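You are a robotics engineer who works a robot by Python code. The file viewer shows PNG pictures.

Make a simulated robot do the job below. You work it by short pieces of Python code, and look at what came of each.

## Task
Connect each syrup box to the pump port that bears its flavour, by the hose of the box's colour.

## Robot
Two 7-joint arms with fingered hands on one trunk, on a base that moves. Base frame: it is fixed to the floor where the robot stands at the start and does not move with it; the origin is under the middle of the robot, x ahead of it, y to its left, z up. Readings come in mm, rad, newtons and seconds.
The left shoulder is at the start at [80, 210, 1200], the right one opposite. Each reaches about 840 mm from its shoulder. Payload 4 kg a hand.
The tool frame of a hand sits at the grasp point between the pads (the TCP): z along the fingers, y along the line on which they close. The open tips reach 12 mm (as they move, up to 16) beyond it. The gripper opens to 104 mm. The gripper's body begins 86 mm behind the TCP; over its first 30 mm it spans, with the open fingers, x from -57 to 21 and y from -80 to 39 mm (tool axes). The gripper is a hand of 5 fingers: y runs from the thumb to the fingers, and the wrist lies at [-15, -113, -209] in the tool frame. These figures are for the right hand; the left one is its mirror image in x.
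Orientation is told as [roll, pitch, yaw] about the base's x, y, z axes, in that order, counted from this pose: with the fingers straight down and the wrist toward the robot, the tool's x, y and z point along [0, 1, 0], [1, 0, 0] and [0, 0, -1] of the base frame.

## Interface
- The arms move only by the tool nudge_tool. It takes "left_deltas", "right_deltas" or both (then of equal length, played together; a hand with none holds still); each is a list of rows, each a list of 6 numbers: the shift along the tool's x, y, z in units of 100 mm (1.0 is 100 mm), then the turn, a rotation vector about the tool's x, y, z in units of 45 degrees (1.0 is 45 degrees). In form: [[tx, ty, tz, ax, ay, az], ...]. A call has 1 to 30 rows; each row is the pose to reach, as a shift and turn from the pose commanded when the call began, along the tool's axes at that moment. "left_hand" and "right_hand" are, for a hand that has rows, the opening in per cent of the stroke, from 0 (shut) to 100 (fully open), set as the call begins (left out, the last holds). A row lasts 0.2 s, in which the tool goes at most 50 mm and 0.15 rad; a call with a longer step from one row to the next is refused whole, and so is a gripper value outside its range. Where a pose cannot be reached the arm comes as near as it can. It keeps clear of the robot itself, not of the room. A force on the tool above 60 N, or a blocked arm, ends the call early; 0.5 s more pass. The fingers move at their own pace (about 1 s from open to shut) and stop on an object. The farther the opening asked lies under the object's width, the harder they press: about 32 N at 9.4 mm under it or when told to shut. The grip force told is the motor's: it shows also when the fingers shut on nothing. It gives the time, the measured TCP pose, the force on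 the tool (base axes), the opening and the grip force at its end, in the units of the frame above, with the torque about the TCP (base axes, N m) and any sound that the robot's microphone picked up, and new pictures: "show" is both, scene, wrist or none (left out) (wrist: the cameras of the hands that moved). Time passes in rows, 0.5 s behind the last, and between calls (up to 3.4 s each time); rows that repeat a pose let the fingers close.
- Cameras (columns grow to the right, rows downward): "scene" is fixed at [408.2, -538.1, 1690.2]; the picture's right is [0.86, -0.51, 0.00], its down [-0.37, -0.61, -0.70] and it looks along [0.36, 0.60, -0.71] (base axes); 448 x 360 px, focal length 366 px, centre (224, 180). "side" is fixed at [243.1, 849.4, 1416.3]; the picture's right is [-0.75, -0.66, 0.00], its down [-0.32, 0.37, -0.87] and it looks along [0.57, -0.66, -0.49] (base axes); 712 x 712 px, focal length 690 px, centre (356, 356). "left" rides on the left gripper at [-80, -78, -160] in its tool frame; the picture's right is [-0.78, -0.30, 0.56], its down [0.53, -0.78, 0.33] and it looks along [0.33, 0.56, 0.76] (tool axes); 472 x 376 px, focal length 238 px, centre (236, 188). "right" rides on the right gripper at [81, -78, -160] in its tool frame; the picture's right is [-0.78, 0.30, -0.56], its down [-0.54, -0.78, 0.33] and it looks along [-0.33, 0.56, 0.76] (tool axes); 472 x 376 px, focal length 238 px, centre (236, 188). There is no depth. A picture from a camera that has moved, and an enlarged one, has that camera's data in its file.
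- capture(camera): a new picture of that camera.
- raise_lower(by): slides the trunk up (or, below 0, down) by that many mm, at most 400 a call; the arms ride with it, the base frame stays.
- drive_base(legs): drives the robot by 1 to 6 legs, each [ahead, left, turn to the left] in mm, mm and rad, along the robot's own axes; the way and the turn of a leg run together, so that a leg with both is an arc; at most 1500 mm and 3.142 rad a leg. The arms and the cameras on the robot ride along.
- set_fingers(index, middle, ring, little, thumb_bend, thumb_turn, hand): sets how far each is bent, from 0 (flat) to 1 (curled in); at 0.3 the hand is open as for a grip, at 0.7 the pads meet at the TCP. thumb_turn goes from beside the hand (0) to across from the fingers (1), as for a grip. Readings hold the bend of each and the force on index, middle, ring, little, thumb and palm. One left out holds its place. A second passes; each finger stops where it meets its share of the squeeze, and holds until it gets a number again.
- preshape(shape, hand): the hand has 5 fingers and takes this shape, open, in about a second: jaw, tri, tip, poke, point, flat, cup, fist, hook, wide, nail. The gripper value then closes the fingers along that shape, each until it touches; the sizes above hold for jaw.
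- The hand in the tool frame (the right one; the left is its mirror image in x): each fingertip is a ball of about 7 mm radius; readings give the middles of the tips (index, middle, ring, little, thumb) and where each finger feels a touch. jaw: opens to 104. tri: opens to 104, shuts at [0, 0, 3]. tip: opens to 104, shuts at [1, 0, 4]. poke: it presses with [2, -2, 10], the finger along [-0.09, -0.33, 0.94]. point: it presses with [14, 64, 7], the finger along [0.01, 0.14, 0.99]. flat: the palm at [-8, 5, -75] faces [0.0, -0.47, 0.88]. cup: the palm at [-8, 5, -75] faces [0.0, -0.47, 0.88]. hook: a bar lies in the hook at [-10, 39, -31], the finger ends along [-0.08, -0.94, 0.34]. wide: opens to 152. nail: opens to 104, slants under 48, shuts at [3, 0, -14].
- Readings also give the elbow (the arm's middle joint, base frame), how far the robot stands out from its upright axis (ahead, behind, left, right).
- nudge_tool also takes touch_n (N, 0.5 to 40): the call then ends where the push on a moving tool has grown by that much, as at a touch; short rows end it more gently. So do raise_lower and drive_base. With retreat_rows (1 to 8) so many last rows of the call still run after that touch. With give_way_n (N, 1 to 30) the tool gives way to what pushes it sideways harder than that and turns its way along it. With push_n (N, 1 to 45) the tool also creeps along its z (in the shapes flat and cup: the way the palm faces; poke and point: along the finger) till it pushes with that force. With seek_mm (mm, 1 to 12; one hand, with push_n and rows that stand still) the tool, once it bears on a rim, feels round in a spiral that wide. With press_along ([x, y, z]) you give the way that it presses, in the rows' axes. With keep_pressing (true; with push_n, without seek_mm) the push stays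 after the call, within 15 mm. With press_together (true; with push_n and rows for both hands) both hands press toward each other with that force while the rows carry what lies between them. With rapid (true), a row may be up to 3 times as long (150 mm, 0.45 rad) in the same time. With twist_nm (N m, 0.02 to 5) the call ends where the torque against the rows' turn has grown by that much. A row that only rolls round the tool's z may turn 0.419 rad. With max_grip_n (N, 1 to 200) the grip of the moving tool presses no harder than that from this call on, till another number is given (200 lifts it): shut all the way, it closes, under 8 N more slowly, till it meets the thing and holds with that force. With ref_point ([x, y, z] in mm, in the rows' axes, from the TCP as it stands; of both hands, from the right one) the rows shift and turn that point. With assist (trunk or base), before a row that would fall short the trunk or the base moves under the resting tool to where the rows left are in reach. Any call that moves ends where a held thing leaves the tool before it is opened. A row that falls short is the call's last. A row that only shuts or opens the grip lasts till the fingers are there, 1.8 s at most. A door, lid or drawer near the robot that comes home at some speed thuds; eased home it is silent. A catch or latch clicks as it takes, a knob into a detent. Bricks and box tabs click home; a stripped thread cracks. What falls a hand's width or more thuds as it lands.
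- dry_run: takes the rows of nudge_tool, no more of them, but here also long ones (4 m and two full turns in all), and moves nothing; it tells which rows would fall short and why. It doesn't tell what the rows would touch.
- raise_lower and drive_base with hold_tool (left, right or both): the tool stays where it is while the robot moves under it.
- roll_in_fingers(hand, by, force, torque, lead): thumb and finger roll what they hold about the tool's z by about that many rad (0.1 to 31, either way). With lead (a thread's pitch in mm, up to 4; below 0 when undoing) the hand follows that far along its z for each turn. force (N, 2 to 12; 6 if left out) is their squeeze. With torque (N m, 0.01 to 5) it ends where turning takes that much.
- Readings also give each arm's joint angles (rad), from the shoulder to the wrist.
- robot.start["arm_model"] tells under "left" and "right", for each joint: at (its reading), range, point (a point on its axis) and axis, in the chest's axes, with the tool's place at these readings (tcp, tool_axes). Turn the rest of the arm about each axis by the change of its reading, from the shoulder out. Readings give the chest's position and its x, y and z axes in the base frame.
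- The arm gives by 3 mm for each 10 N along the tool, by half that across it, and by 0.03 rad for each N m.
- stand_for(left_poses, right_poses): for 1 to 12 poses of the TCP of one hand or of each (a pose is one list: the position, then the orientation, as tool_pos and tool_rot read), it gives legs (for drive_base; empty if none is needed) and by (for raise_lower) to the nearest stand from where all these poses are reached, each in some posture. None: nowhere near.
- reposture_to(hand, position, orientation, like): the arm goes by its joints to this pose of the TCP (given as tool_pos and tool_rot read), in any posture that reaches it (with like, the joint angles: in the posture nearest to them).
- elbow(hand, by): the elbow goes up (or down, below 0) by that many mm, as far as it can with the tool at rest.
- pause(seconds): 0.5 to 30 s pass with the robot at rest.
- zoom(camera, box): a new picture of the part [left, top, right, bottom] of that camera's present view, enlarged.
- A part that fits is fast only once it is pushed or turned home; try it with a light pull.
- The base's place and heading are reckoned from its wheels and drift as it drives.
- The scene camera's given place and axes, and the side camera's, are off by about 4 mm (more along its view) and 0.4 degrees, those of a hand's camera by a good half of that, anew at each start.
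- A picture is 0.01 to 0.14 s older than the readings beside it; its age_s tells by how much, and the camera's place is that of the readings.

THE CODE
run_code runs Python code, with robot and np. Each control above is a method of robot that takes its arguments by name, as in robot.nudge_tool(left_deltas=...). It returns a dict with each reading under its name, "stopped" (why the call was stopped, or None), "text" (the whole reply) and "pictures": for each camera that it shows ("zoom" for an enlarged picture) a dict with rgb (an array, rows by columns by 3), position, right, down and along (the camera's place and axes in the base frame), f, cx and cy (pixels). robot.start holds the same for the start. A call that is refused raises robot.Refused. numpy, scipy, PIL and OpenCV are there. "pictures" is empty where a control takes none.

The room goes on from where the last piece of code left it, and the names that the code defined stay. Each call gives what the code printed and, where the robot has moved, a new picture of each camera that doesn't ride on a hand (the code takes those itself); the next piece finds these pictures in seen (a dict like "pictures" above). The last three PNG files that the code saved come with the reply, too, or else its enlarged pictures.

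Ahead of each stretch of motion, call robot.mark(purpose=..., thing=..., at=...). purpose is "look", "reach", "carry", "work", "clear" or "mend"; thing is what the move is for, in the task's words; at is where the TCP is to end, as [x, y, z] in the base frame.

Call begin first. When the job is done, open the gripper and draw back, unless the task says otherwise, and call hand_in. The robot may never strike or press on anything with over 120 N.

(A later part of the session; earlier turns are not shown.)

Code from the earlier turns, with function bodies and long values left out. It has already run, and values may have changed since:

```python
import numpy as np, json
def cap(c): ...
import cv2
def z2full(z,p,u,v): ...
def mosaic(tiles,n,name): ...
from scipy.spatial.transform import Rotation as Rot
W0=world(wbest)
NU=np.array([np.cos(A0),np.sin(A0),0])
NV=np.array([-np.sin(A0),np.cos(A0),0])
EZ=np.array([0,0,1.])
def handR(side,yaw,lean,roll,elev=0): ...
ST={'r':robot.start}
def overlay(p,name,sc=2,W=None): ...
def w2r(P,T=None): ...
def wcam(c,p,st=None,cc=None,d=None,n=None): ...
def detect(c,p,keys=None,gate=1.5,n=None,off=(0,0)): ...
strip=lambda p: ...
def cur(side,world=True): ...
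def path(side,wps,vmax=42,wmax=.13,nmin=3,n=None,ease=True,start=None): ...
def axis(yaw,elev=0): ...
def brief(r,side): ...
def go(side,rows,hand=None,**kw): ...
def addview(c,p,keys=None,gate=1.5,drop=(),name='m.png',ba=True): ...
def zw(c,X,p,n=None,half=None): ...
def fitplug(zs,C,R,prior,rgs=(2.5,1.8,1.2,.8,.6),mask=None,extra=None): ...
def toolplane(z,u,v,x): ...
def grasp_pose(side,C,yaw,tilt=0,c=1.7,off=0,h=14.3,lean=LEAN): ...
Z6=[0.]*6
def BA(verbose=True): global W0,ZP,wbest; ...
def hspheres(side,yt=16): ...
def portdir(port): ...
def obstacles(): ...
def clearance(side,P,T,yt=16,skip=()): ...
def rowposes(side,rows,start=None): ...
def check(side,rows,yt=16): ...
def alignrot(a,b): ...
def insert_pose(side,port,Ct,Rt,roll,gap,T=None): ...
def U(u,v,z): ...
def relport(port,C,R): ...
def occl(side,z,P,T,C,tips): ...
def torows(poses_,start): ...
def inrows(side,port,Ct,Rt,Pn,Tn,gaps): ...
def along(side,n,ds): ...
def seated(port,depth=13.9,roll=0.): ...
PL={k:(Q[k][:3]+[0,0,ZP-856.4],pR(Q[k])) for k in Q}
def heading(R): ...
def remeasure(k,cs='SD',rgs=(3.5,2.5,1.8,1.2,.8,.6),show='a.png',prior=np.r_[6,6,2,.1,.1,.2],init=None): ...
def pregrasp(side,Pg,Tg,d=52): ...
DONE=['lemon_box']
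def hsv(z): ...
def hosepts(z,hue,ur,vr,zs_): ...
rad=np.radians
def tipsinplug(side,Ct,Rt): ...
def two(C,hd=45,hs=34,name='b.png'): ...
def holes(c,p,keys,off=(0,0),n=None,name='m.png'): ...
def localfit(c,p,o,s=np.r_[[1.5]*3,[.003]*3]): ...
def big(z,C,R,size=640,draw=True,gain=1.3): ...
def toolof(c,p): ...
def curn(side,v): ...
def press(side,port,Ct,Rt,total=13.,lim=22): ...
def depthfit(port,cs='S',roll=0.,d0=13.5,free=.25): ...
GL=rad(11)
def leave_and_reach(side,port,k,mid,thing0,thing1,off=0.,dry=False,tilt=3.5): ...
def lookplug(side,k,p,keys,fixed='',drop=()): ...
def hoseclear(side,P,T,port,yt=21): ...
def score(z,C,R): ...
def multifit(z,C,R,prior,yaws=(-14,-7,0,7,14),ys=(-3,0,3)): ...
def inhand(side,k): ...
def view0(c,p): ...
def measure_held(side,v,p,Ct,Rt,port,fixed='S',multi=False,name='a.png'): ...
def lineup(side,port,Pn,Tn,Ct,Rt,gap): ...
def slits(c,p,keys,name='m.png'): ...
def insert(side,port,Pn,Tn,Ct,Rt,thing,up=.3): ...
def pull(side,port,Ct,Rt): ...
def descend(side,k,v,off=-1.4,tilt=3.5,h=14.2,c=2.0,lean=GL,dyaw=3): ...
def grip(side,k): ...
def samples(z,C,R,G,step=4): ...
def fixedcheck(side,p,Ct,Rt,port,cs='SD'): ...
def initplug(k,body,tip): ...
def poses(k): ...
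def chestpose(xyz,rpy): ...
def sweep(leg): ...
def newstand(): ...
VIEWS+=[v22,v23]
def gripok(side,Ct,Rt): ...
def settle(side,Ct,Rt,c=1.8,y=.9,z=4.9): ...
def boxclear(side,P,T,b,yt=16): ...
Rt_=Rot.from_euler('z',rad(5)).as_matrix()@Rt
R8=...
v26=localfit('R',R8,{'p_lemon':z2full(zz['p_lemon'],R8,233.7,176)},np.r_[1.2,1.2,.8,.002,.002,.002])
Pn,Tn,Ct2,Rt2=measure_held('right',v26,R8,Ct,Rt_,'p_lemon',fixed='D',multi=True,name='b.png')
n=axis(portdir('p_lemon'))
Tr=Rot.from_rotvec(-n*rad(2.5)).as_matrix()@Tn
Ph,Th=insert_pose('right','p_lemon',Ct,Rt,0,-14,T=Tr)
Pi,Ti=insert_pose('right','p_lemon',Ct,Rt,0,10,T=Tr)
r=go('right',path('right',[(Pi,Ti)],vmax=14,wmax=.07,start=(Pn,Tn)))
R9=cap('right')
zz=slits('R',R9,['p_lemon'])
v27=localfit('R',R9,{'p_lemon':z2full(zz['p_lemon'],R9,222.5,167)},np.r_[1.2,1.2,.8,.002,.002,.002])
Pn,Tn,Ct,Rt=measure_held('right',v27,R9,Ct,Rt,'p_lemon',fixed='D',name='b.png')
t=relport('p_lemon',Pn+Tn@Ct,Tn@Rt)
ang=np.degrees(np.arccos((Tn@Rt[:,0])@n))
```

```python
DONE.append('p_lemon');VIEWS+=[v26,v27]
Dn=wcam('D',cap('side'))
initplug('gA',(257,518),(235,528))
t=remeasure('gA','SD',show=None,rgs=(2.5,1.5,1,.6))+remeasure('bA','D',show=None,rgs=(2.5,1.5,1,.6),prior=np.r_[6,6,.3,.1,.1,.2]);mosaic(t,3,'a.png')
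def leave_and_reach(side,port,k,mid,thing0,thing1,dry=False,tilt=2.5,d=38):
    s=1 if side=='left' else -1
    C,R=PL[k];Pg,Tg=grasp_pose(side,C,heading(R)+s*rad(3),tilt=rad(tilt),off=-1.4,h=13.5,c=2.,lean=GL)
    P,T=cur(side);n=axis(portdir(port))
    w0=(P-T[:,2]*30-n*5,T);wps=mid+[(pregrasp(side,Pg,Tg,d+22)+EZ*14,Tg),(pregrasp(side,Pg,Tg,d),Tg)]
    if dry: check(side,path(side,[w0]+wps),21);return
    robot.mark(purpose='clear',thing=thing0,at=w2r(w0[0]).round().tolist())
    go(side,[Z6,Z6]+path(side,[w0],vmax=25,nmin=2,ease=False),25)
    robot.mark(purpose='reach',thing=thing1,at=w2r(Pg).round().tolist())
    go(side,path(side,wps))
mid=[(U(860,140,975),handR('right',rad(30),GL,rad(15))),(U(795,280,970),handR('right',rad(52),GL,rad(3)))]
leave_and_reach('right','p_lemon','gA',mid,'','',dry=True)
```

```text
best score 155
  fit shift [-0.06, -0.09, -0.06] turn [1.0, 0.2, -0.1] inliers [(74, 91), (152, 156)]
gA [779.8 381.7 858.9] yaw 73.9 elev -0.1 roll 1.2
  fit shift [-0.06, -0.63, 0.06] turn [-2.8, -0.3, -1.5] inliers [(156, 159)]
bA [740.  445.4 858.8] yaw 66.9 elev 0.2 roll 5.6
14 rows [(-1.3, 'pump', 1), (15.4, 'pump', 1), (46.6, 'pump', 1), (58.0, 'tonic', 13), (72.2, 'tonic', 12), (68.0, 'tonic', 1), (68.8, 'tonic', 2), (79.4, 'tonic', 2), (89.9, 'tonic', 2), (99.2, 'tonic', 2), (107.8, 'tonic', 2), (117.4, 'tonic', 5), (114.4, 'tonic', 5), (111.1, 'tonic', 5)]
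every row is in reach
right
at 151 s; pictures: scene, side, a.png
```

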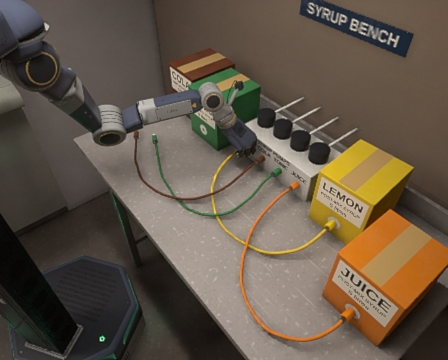

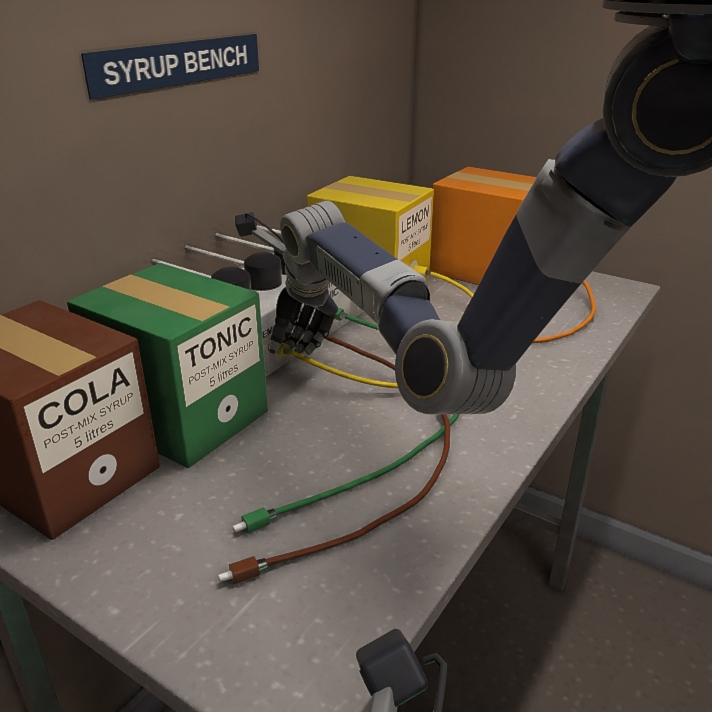

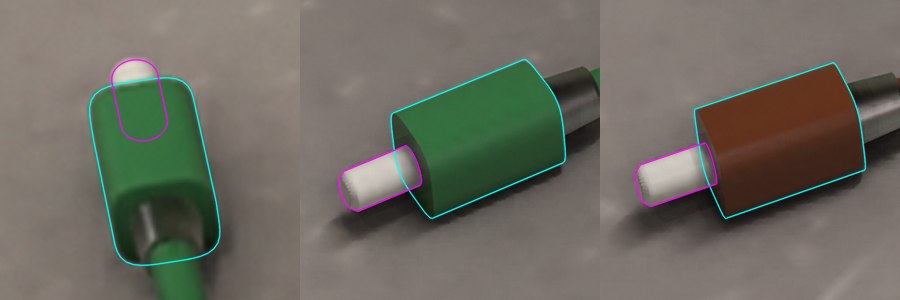

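```python
leave_and_reach('right','p_lemon','gA',mid,'yellow hose plug in the LEMON pump port','green hose, its free plug')
R10=cap('right');v28=lookplug('right','gA',R10,['cola_l','cola_box','tonic_l','tonic_box'],fixed='');overlay(wcam('R',R10,n=v28['n']),'a.png')
```

```text
t=153.5 right uv=[950.1  95.7 937.1] F=[-0.2, -0.1, -0.1] M=[-0.01, 0.01, -0.01] gap=26.3 grip=0.1 ff=[0.0, 0.0, 0.0, 0.1, 0.0, 0.0]
  q [0.342, 0.56, 0.733, 1.356, -0.49, -1.271, 0.963] elbow [ 591.3  270.  1070.2]
  >> right joints allow a turn about the tool's z of: [1.745, -2.967]
t=156.6 right uv=[767.7 398.4 895. ] F=[0.6, -0.5, -0.7] M=[0.02, 0.03, 0.0] gap=26.3 grip=0.2 ff=[0.1, 0.0, 0.1, 0.0, 0.1, 0.1]
  q [-0.422, -0.056, 0.23, 1.766, -0.597, -1.339, 1.36] elbow [ 430.1  193.7 1034.5]
  >> right joints allow a turn about the tool's z of: [2.967, -2.793]
  local n [-0.41, 1.06, 0.09, -0.04, 0.0, -0.04] res px [-0.01, 0.0, -0.01, 0.0, -0.01, -0.01, -0.0, 0.05, 0.02, -0.0, -0.01, -0.03]
  fit shift [0.05, 0.04, -0.11] turn [-1.6, -0.6, 0.0] inliers [(150, 153)]
[779.7 381.7 858.8] 73.86705935479831 [ 0.5 -0.4]
at 157 s; pictures: scene, side, m.png, b.png, a.png
```

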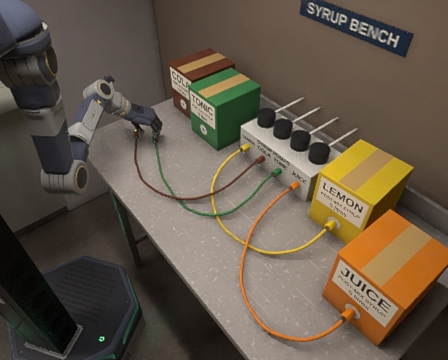

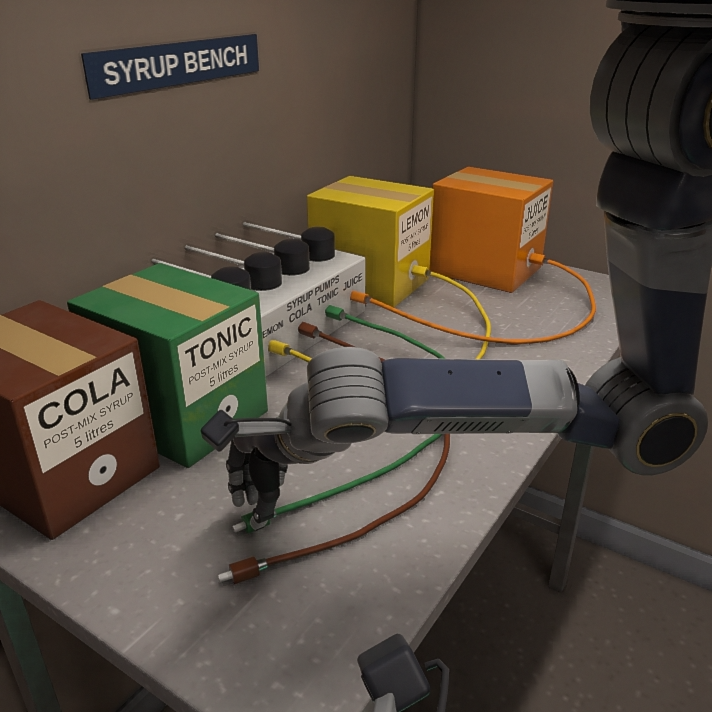

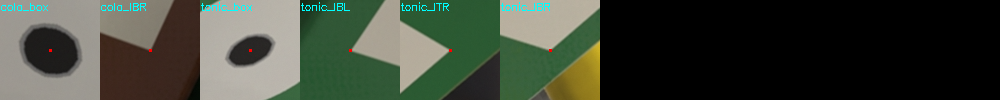

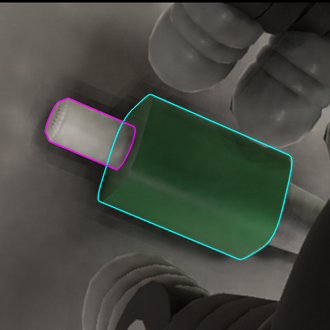

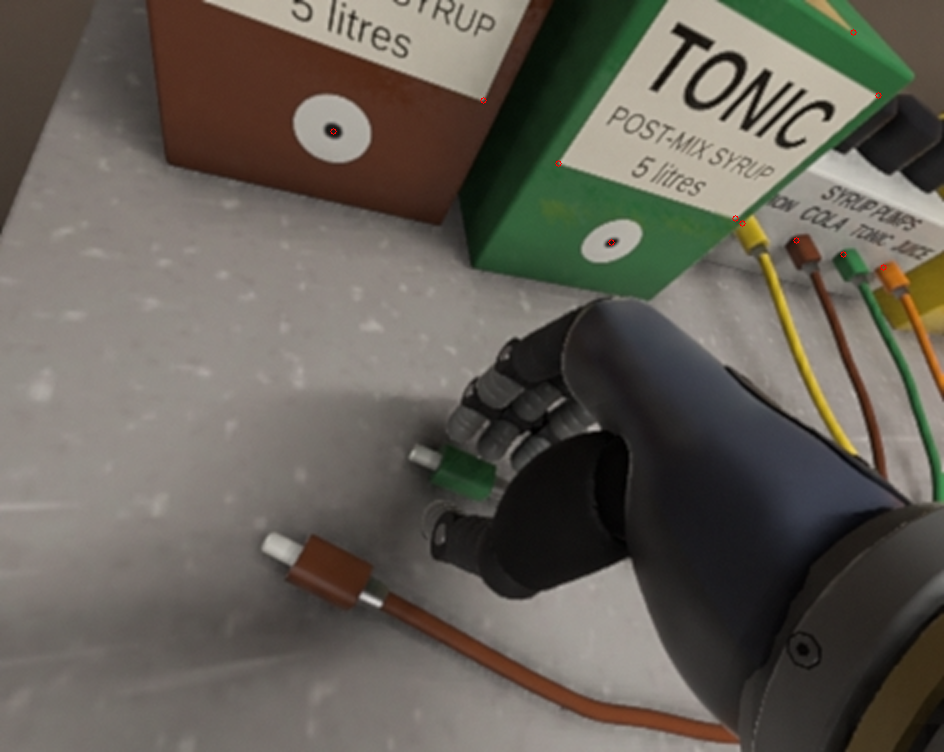

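```python
VIEWS.append(v28)
Ct,Rt=descend('right','gA',v28,h=12.7,tilt=3,c=1.5)
if gripok('right',Ct,Rt):
    Ct,Rt=grip('right','gA')
```

```text
every row is in reach
right 
t=159.1 right uv=[777.2 380.7 863.5] F=[-0.2, 0.5, 1.7] M=[-0.04, -0.03, -0.01] gap=26.2 grip=0.2 ff=[0.0, 1.3, 0.0, 0.0, 0.2, 0.1]
  q [-0.396, -0.094, 0.251, 1.682, -0.609, -1.213, 1.393] elbow [ 422.9  180.4 1033.9]
  >> right joints allow a turn about the tool's z of: [2.967, -2.618]
  touch [None, [-16.1, 16.7, 12.3], None, None, None]
  best score 154
in tool [0.2 2.  5.1] [0.982, -0.054, 0.184] lean 10.6
tips in plug frame [[4.6, -18.1, 3.4], [-11.8, -17.0, 0.7], [-28.3, -18.0, 1.1], [-45.7, -16.7, 10.1], [1.2, 23.2, 0.4]]
c 1.0 y 2.0 z 5.1
t=160.2 right uv=[777.1 380.2 863.5] F=[0.3, 0.4, 3.3] M=[-0.09, 0.03, 0.06] gap=12.4 grip=32.0 ff=[16.6, 6.8, 3.3, 0.0, 25.5, 0.0]
  q [-0.394, -0.094, 0.251, 1.682, -0.609, -1.215, 1.389] elbow [ 422.4  180.2 1033.2]
  >> right joints allow a turn about the tool's z of: [2.967, -2.618]
[[6.0, 11.7, 4.2], [-11.7, 12.6, 3.6], [-26.8, 7.7, 0.1], [-42.8, 9.0, -12.0], [0.3, -14.2, 2.4]] [[6.2, 9.0, 3.9], [-10.5, 8.0, 3.0], [-30.0, 6.0, 6.4], None, [0.8, -9.0, 3.6]]
  best score 128
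in tool [ 0.9 -0.   4.8] [0.987, 0.011, 0.16] lean 9.2
tips in plug frame [[5.0, -11.6, 1.9], [-12.5, -12.8, -0.3], [-28.0, -8.0, 0.5], [-45.7, -9.1, 10.0], [-1.1, 14.3, 1.6]]
at 160 s; pictures: scene, side, a.png
```

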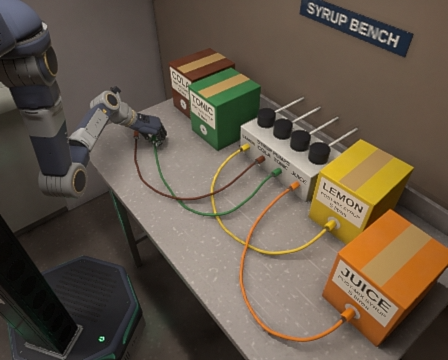

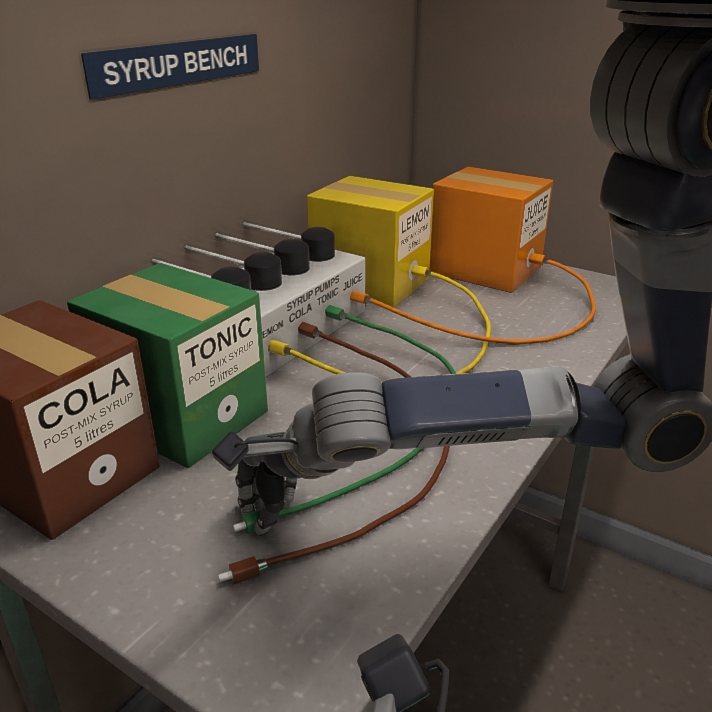

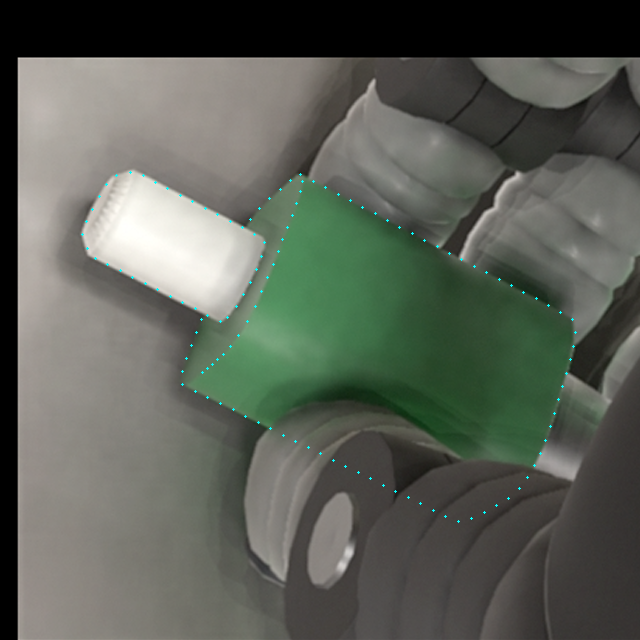

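```python
Rt_=Rot.from_euler('z',rad(7)).as_matrix()@Rt
P,T=cur('right');Pi,Ti=insert_pose('right','tonic_box',Ct,Rt_,27,38);Ph,Th=insert_pose('right','tonic_box',Ct,Rt_,27,-14)
wps=[(P+EZ*35,T),(U(800,320,930),handR('right',rad(42),GL,rad(14))),(Pi-NU*14+EZ*8+NV*3,Ti),(Pi,Ti)]
rows=path('right',wps);check('right',rows);print(clearance('right',Ph,Th,13.5),clearance('right',Ph,Th,skip=range(4)))
robot.mark(purpose='carry',thing='green hose plug to the TONIC box',at=w2r(Ph).round().tolist())
r=go('right',rows);print(r['right_fingertips'],r.get('right_touch'))
R11=cap('right');overlay(wcam('R',R11),'b.png')
zz=slits('R',R11,['tonic_box','tonic_lBL','tonic_lBR'])
P,T=cur('right');two(P+T@Ct,name='c.png')
```

```text
12 rows [(103.7, 'tonic', 5), (102.8, 'tonic', 2), (97.4, 'tonic', 2), (93.2, 'tonic', 2), (89.5, 'tonic', 2), (85.7, 'tonic', 3), (82.0, 'tonic', 3), (81.2, 'tonic', 3), (80.6, 'tonic', 2), (75.8, 'tonic', 22), (58.4, 'tonic', 22), (47.3, 'tonic', 22)]
every row is in reach
right 
(-2.5, 'tonic', 1) (7.3, 'tonic', 16)
t=163.1 right uv=[853.7 269.1 901.4] F=[0.8, 0.0, 0.1] M=[-0.01, 0.0, -0.01] gap=5.1 grip=31.4 ff=[21.1, 8.8, 0.9, 0.1, 32.0, 0.0]
  q [-0.049, 0.302, 0.644, 1.581, -0.33, -1.614, 1.511] elbow [ 503.7  273.4 1040. ]
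  >> right joints allow a turn about the tool's z of: [2.443, -4.363]
[[5.1, 13.8, 4.9], [-12.0, 12.3, 3.2], [-27.3, 5.0, -1.1], [-43.2, 5.9, -11.8], [2.8, -13.3, 1.9]] [[5.0, 10.1, 5.2], [-10.8, 7.2, 4.5], [-23.1, 1.4, -0.6], None, [2.1, -9.3, 2.3]]
tonic_box [235.9 187.1]
tonic_lBL [236.1 190.7]
tonic_lBR [237.3 188.2]
at 163 s; pictures: scene, side, b.png, m.png, c.png
```

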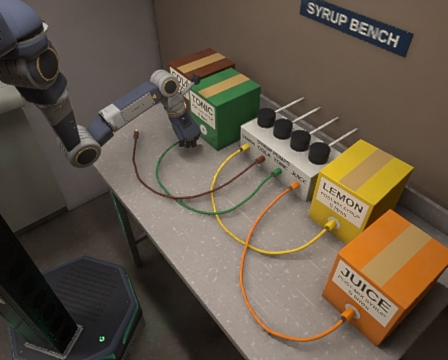

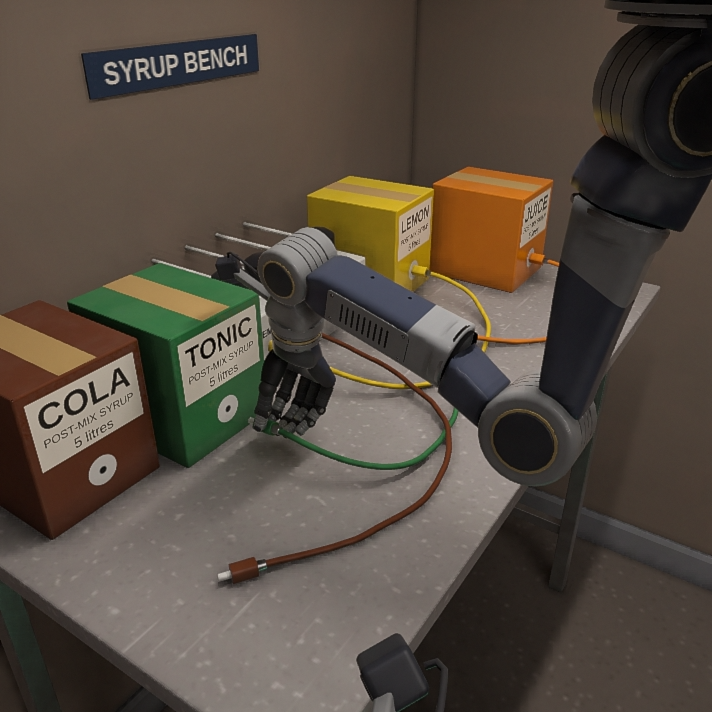

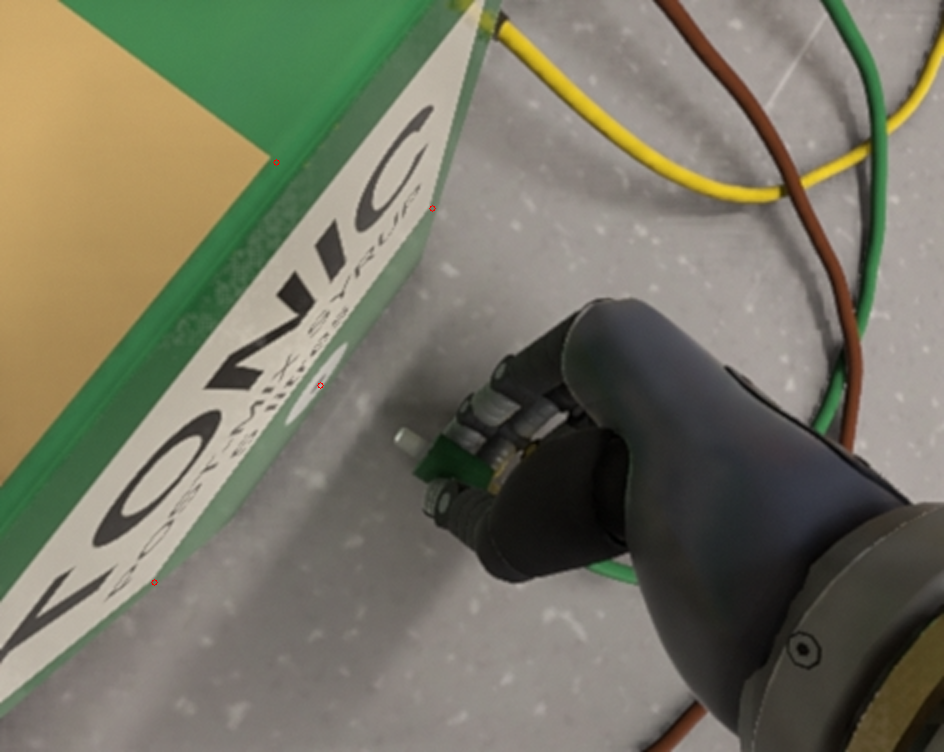

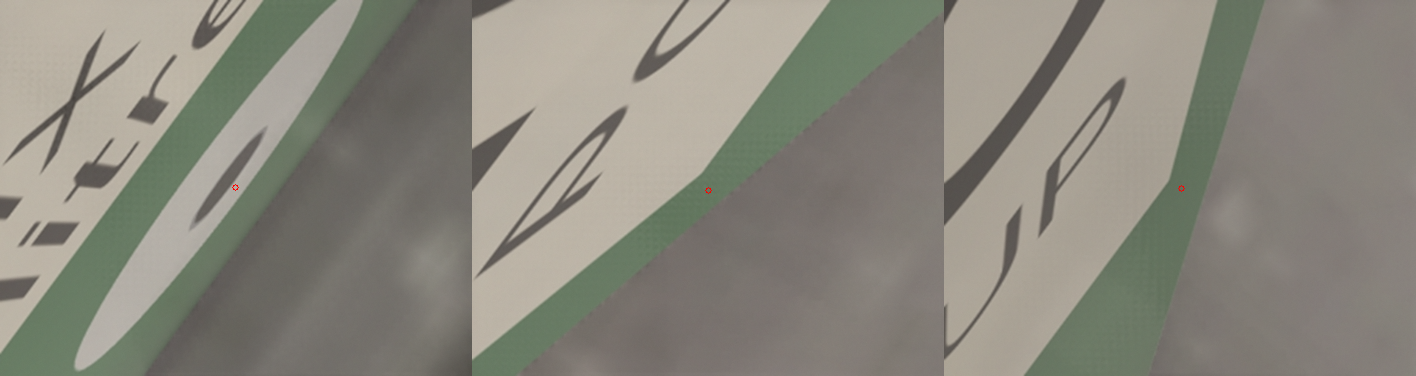

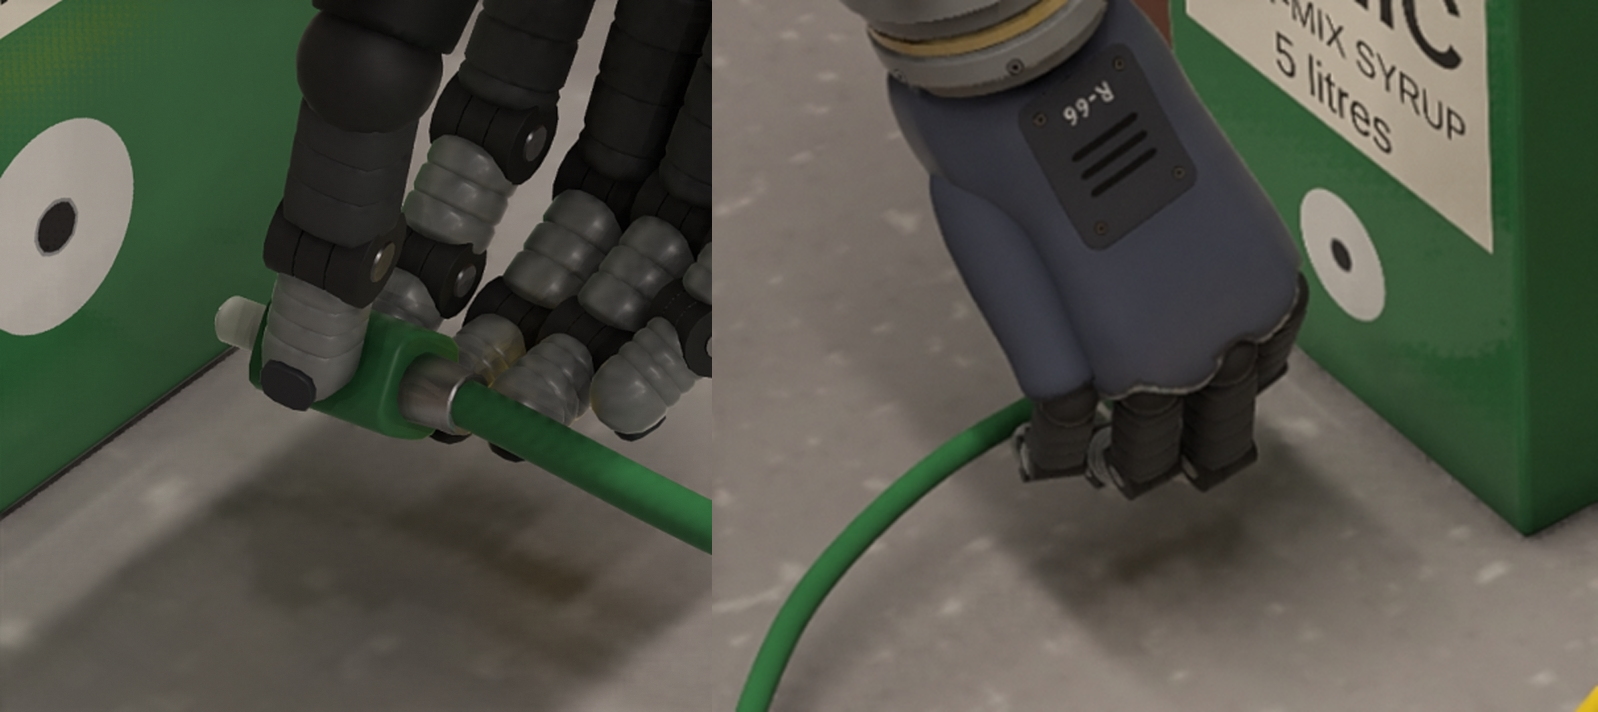

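```python
v=localfit('R',R11,{k:z2full(zz[k],R11,*w) for k,w in {'tonic_box':(228.5,178),'tonic_lBL':(230,176),'tonic_lBR':(226,180)}.items()},np.r_[1.2,1.2,.8,.002,.002,.002])
Pn,Tn,Ct,Rt=measure_held('right',v,R11,Ct,Rt_,'tonic_box',fixed='D',multi=True,name='b.png')
```

```text
local n [0.74, 0.62, -0.5, -0.04, 0.01, 0.04] res px [-0.0, 0.02, -0.01, -0.01, 0.02, -0.01]
  best score 111
  tip vs tonic_box: depth -36.78 left -0.75 up -4.19 | yaw 0.4 elev -3.4
  fit shift [-0.03, -0.15, -0.37] turn [4.1, -0.1, -0.1] inliers [(114, 120), (80, 91)]
  tip vs tonic_box: depth -36.84 left -0.74 up -4.57 | yaw 0.3 elev -3.4
  in tool [1.6 0.8 5.2] [0.966, 0.154, 0.208]
tips in plug frame [[5.3, -12.0, 2.8], [-11.8, -13.4, 1.0], [-28.6, -8.6, 1.3], [-46.1, -11.1, 8.9], [-1.7, 14.4, 1.5]]
at 163 s; pictures: b.png
```

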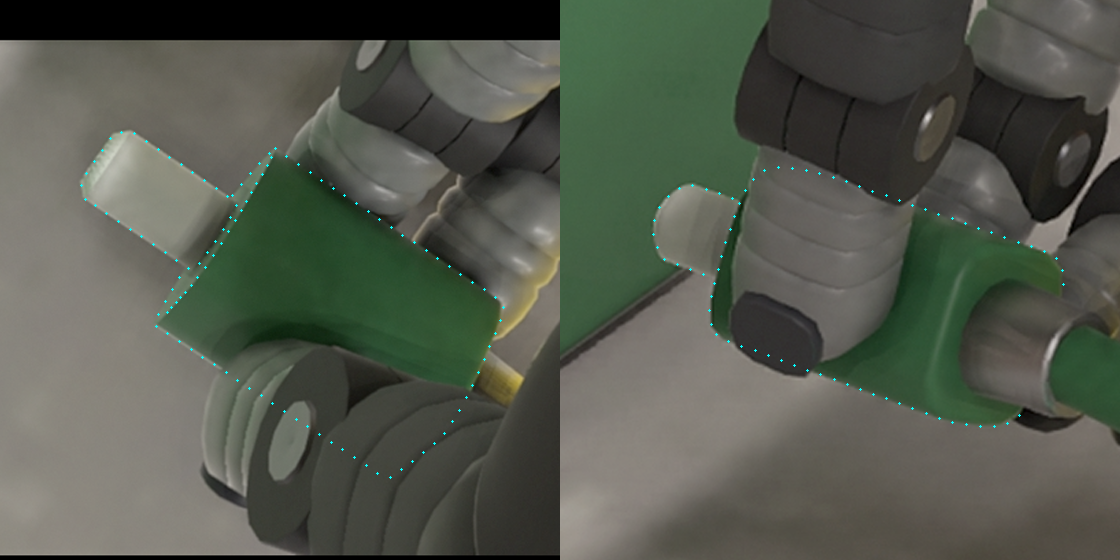

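```python
p=lineup('right','tonic_box',Pn,Tn,Ct,Rt,11);R12=p
zz=slits('R',R12,['tonic_box','tonic_lBL','tonic_lBR'])
```

```text
t=164.3 right uv=[878.8 273.1 905.9] F=[-0.2, -0.4, -0.5] M=[-0.01, -0.02, 0.01] gap=5.1 grip=31.9 ff=[21.0, 8.9, 1.0, 0.0, 31.8, 0.1]
  q [-0.03, 0.344, 0.639, 1.534, -0.349, -1.539, 1.518] elbow [ 516.4  277.5 1041.6]
  >> right joints allow a turn about the tool's z of: [2.269, -4.189]
[[5.1, 13.8, 4.9], [-12.0, 12.3, 3.2], [-27.3, 5.0, -1.1], [-43.2, 5.9, -11.8], [2.8, -13.3, 1.9]]
tonic_box [231.3 190.6]
tonic_lBL [239.1 191.8]
tonic_lBR [237.7 188.1]
at 164 s; pictures: scene, side, m.png
```

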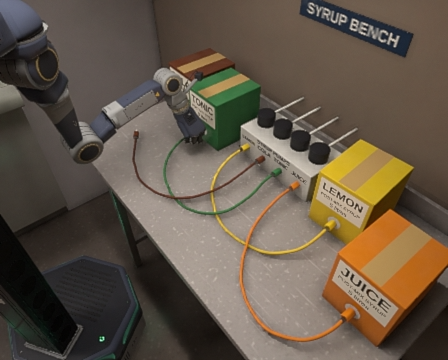

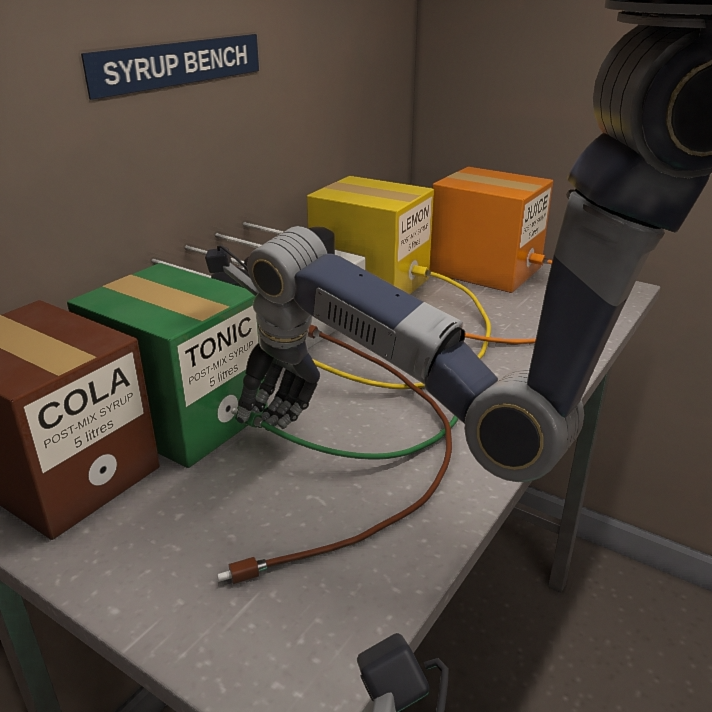

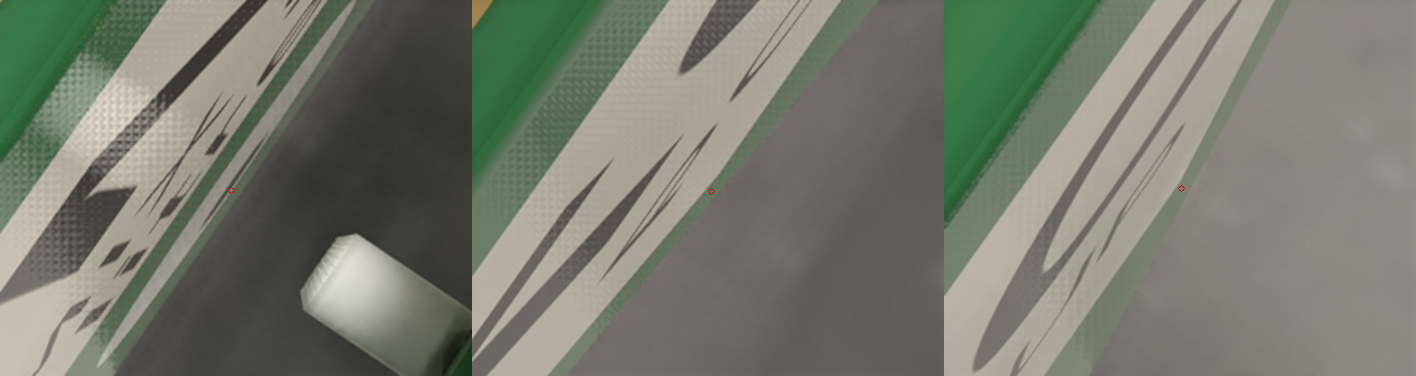

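```python
tl=[]
for k in zz:
    im=zz[k]['rgb'][110:270,155:315];im=cv2.resize(im,None,fx=3,fy=3,interpolation=cv2.INTER_CUBIC);tl.append(im)
mosaic(tl,3,'m.png')
Pq,Tq=fixedcheck('right',R12,Ct,Rt,'tonic_box','D')
```

```text
tip vs tonic_box: depth -10.14 left 1.43 up 1.28 | yaw 0.1 elev 0.3
  fit shift [0.29, -0.0, -0.09] turn [-0.0, -0.0, -0.0] inliers [(69, 80)]
  tip vs tonic_box: depth -9.84 left 1.47 up 1.20 | yaw 0.0 elev 0.3
at 164 s; pictures: m.png, a.png
```

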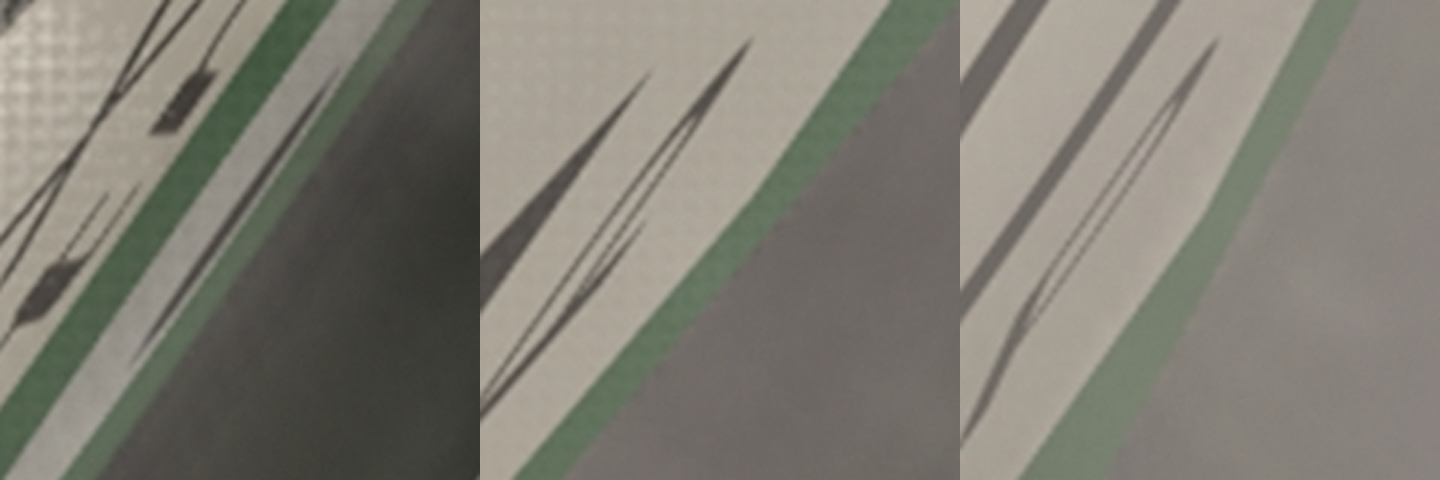

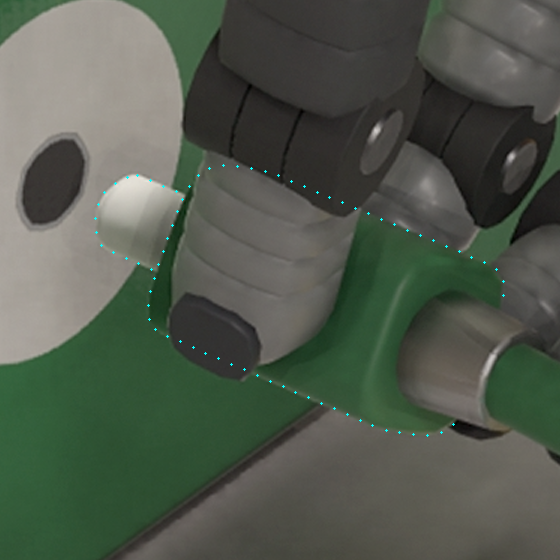

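```python
v=localfit('R',R12,{k:z2full(zz[k],R12,*w) for k,w in {'tonic_box':(232.7,182.7),'tonic_lBL':(243,179),'tonic_lBR':(235.7,182.4)}.items()},np.r_[1.2,1.2,.8,.002,.002,.002])
Pn,Tn,Ct,Rt=measure_held('right',v,R12,Ct,Rt,'tonic_box',fixed='D',name='b.png')
```

```text
local n [0.18, 0.46, -0.56, -0.04, -0.04, 0.03] res px [-0.07, 0.07, 0.01, -0.02, 0.04, -0.03]
  fit shift [0.02, 0.07, 0.2] turn [-3.7, 0.0, 0.2] inliers [(112, 121)]
  tip vs tonic_box: depth -10.21 left 1.56 up 1.56 | yaw 0.2 elev 0.4
  fit shift [0.02, 0.02, -0.15] turn [3.7, -0.1, -0.2] inliers [(115, 122), (65, 81)]
  tip vs tonic_box: depth -10.19 left 1.58 up 1.42 | yaw 0.0 elev 0.4
  in tool [1.7 0.8 5.2] [0.966, 0.153, 0.207]
tips in plug frame [[5.2, -12.1, 2.8], [-11.9, -13.5, 1.0], [-28.7, -8.6, 1.3], [-46.1, -11.2, 8.9], [-1.8, 14.3, 1.4]]
at 164 s; pictures: b.png
```

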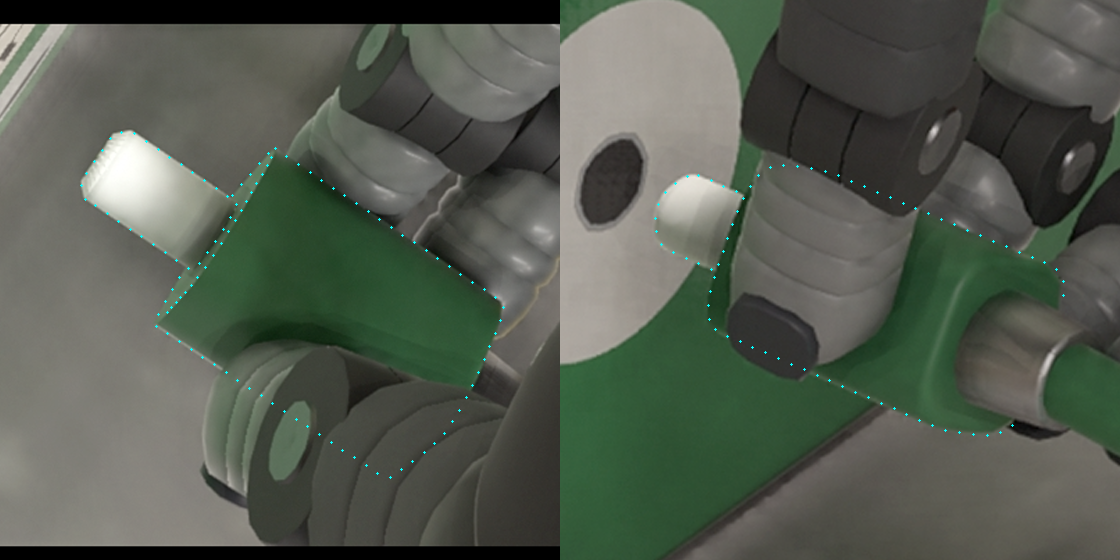

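```python
ok=insert('right','tonic_box',Pn,Tn,Ct,Rt,'green hose plug into the TONIC box');print(ok)
```

```text
t=165.8 right uv=[893.6 271.  903.6] F=[-4.2, 0.3, 0.9] M=[-0.02, 0.01, 0.01] gap=4.9 grip=31.9 ff=[20.7, 8.9, 1.3, 0.0, 32.5, 0.0]
  q [0.009, 0.405, 0.632, 1.457, -0.384, -1.518, 1.496] elbow [ 529.   287.3 1047.9]
  >> right joints allow a turn about the tool's z of: [2.094, -4.189]
  tip vs tonic_box: depth 4.39 left -0.21 up -0.73 | yaw 0.1 elev -0.2
t=167.3 right uv=[903.6 269.1 904. ] F=[-14.0, -0.3, 1.1] M=[0.01, 0.08, 0.0] gap=5.0 grip=31.6 ff=[20.2, 9.1, 2.3, 0.1, 33.8, 0.0]
  q [0.037, 0.45, 0.628, 1.403, -0.403, -1.511, 1.48] elbow [ 542.9  291.7 1052.9]
  >> right joints allow a turn about the tool's z of: [2.094, -4.189]
  >> heard: snap
  tip vs tonic_box: depth 14.37 left -2.09 up -0.63 | yaw 0.2 elev -0.8
[[4.7, 9.8, 4.2], [-10.4, 7.1, 4.4], [-23.5, 1.7, -0.5], None, [1.6, -9.3, 2.3]]
True
at 167 s; pictures: scene, side
```

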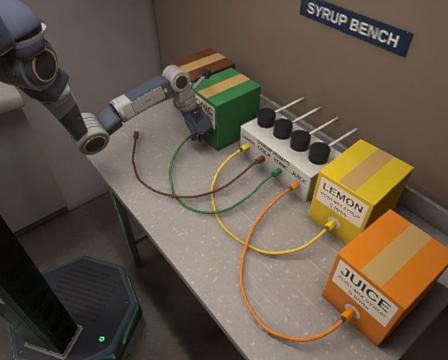

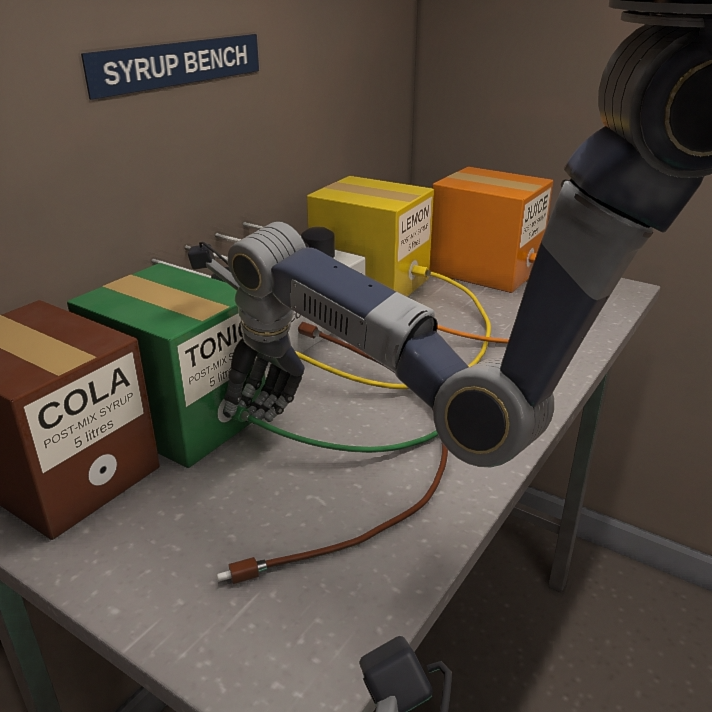

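```python
pull('right','tonic_box',Ct,Rt)
mosaic(depthfit('tonic_box','D',27),1,'a.png')
```

```text
t=168.2 right uv=[901.6 270.3 904.3] F=[4.3, -1.5, 0.2] M=[-0.03, -0.01, 0.02] gap=5.0 grip=31.5 ff=[21.9, 9.0, 0.7, 0.0, 31.7, 0.0]
  q [0.017, 0.424, 0.63, 1.436, -0.391, -1.508, 1.494] elbow [ 535.6  288.5 1049.3]
  >> right joints allow a turn about the tool's z of: [2.094, -4.189]
  tip vs tonic_box: depth 12.48 left -1.08 up 0.11 | yaw -0.1 elev 0.0
pull N 4.1
  fit shift [0.88, 0.04, -0.19] turn [7.3, 0.0, -1.8] inliers [(65, 73)]
  tip vs tonic_box: depth 14.37 left -0.62 up -0.59 | yaw -1.5 elev -0.9
at 168 s; pictures: scene, side, a.png
```

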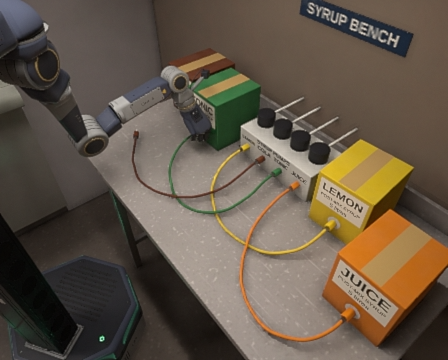

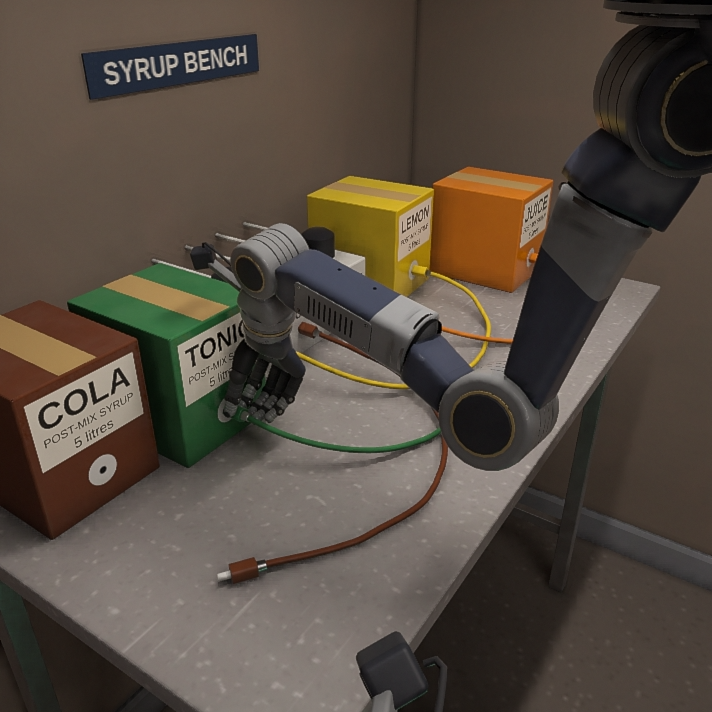

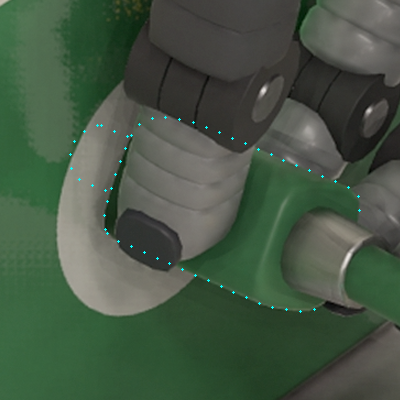

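```python
DONE.append('tonic_box')
t=remeasure('bA','D',show='a.png',rgs=(2.5,1.5,1,.6),prior=np.r_[6,6,.3,.1,.1,.2])
mid=[(U(820,330,965),handR('right',rad(35),GL,rad(12)))]
leave_and_reach('right','tonic_box','bA',mid,'','',dry=True)
```

```text
fit shift [0.25, 0.36, -0.03] turn [0.5, 2.1, -7.0] inliers [(137, 162)]
bA [739.8 445.8 858.8] yaw 60.1 elev -2.6 roll 5.9
12 rows [(2.7, 'tonic', 1), (17.4, 'tonic', 1), (34.5, 'tonic', 2), (45.8, 'tonic', 2), (58.1, 'tonic', 2), (76.4, 'tonic', 2), (96.2, 'tonic', 2), (118.5, 'tonic', 2), (147.8, 'tonic', 2), (174.9, 'tonic', 5), (173.8, 'tonic', 5), (169.9, 'tonic', 5)]
every row is in reach
right 
at 168 s; pictures: scene, side, a.png
```

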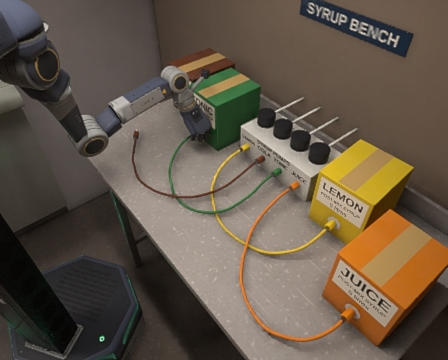

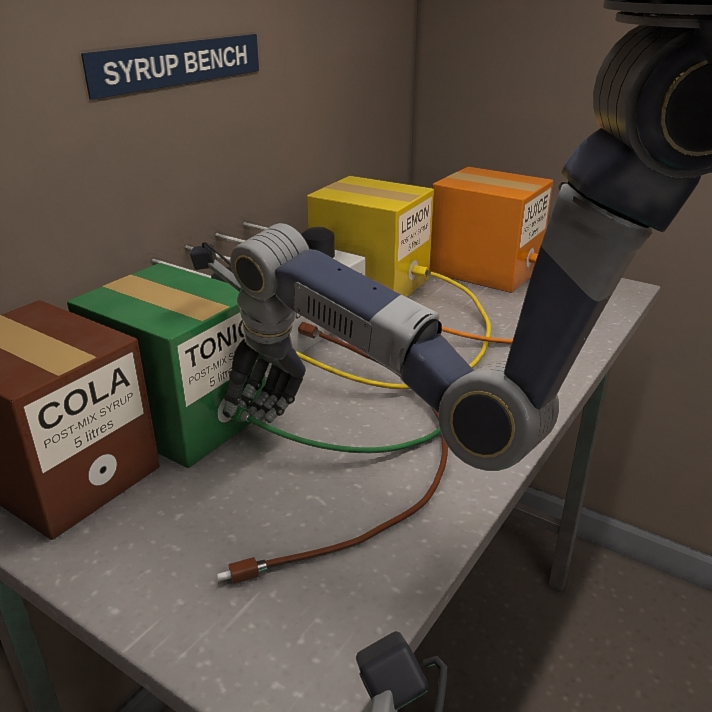

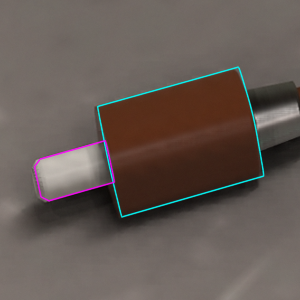

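```python
P,T=cur('right')
for yt in (13,17,21):
    S_=hspheres('right',yt);X=S_[:,:3]@T.T+P
    n=axis(portdir('tonic_box'))
    print(yt,np.round(-(X-W0['tonic_box'])@n-S_[:,3],1))
print('tool axes in bench',np.round(np.c_[NU,NV,EZ].T@T,3))
ft=np.array(ST['r']['right_fingertips']);print(np.round(-((ft@T.T+P)-W0['tonic_box'])@n-7,1))
```

```text
13 [  1.5   0.1   1.2   5.3  17.9  20.   27.1  34.2  37.4  51.2  55.1  63.1  10.5  13.3  20.3  21.1  14.6  46.5  24.4  25.1  26.9  21.3 -39.9  -0.5]
17 [  0.9  -0.5   0.9   5.3  17.3  19.6  27.1  33.6  37.   50.6  54.7  63.1  11.1  13.9  20.3  21.1  14.6  46.5  24.4  25.1  26.9  21.3 -39.9  -0.5]
21 [  0.3  -1.1   0.5   5.3  16.7  19.2  27.1  33.   36.7  50.   54.4  63.1  11.7  14.5  20.3  21.1  14.6  46.5  24.4  25.1  26.9  21.3 -39.9  -0.5]
tool axes in bench [[ 1.   0.2  0.2]
 [ 0.  -0.9  0.5]
 [ 0.3 -0.4 -0.9]]
[ 3.  20.2 37.  54.4 10.6]
at 168 s; pictures: none, as the robot has not moved
```

```python
leave_and_reach('right','tonic_box','bA',mid,'green hose plug in the TONIC box','brown hose, free plug')
p=cap('right');R13=p
v=lookplug('right','bA',p,['cola_l','cola_box','tonic_l'])
```

```text
t=170.5 right uv=[887.2 256.6 930.6] F=[-0.4, -0.1, -0.4] M=[0.0, 0.04, 0.0] gap=26.2 grip=0.1 ff=[0.1, 0.0, 0.0, 0.0, 0.0, 0.1]
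  q [0.03, 0.412, 0.639, 1.548, -0.379, -1.607, 1.436] elbow [ 535.9  285.8 1050. ]
  >> right joints allow a turn about the tool's z of: [2.269, -4.363]
t=173.1 right uv=[729.2 461.8 895.4] F=[0.1, -0.3, 1.0] M=[0.03, -0.02, -0.02] gap=26.2 grip=0.0 ff=[0.1, 0.0, 0.0, 0.1, 0.0, 0.0]
  q [-0.571, 0.14, 0.108, 1.578, -0.73, -1.656, 1.745] elbow [ 459.   238.5 1030.5]
  >> right joints allow a turn about the tool's z of: [2.443, -3.491]
  local n [0.12, -0.12, -0.63, 0.04, -0.02, 0.01] res px [-0.03, 0.01, 0.0, -0.04, 0.05, 0.04, -0.02, -0.01]
  fit shift [0.8, -0.35, -0.41] turn [-4.0, -2.6, 2.8] inliers [(139, 140)]
[740.5 446.3 858.4] 62.73605780953423 [0.1 1.9]
at 173 s; pictures: scene, side, m.png, b.png
```

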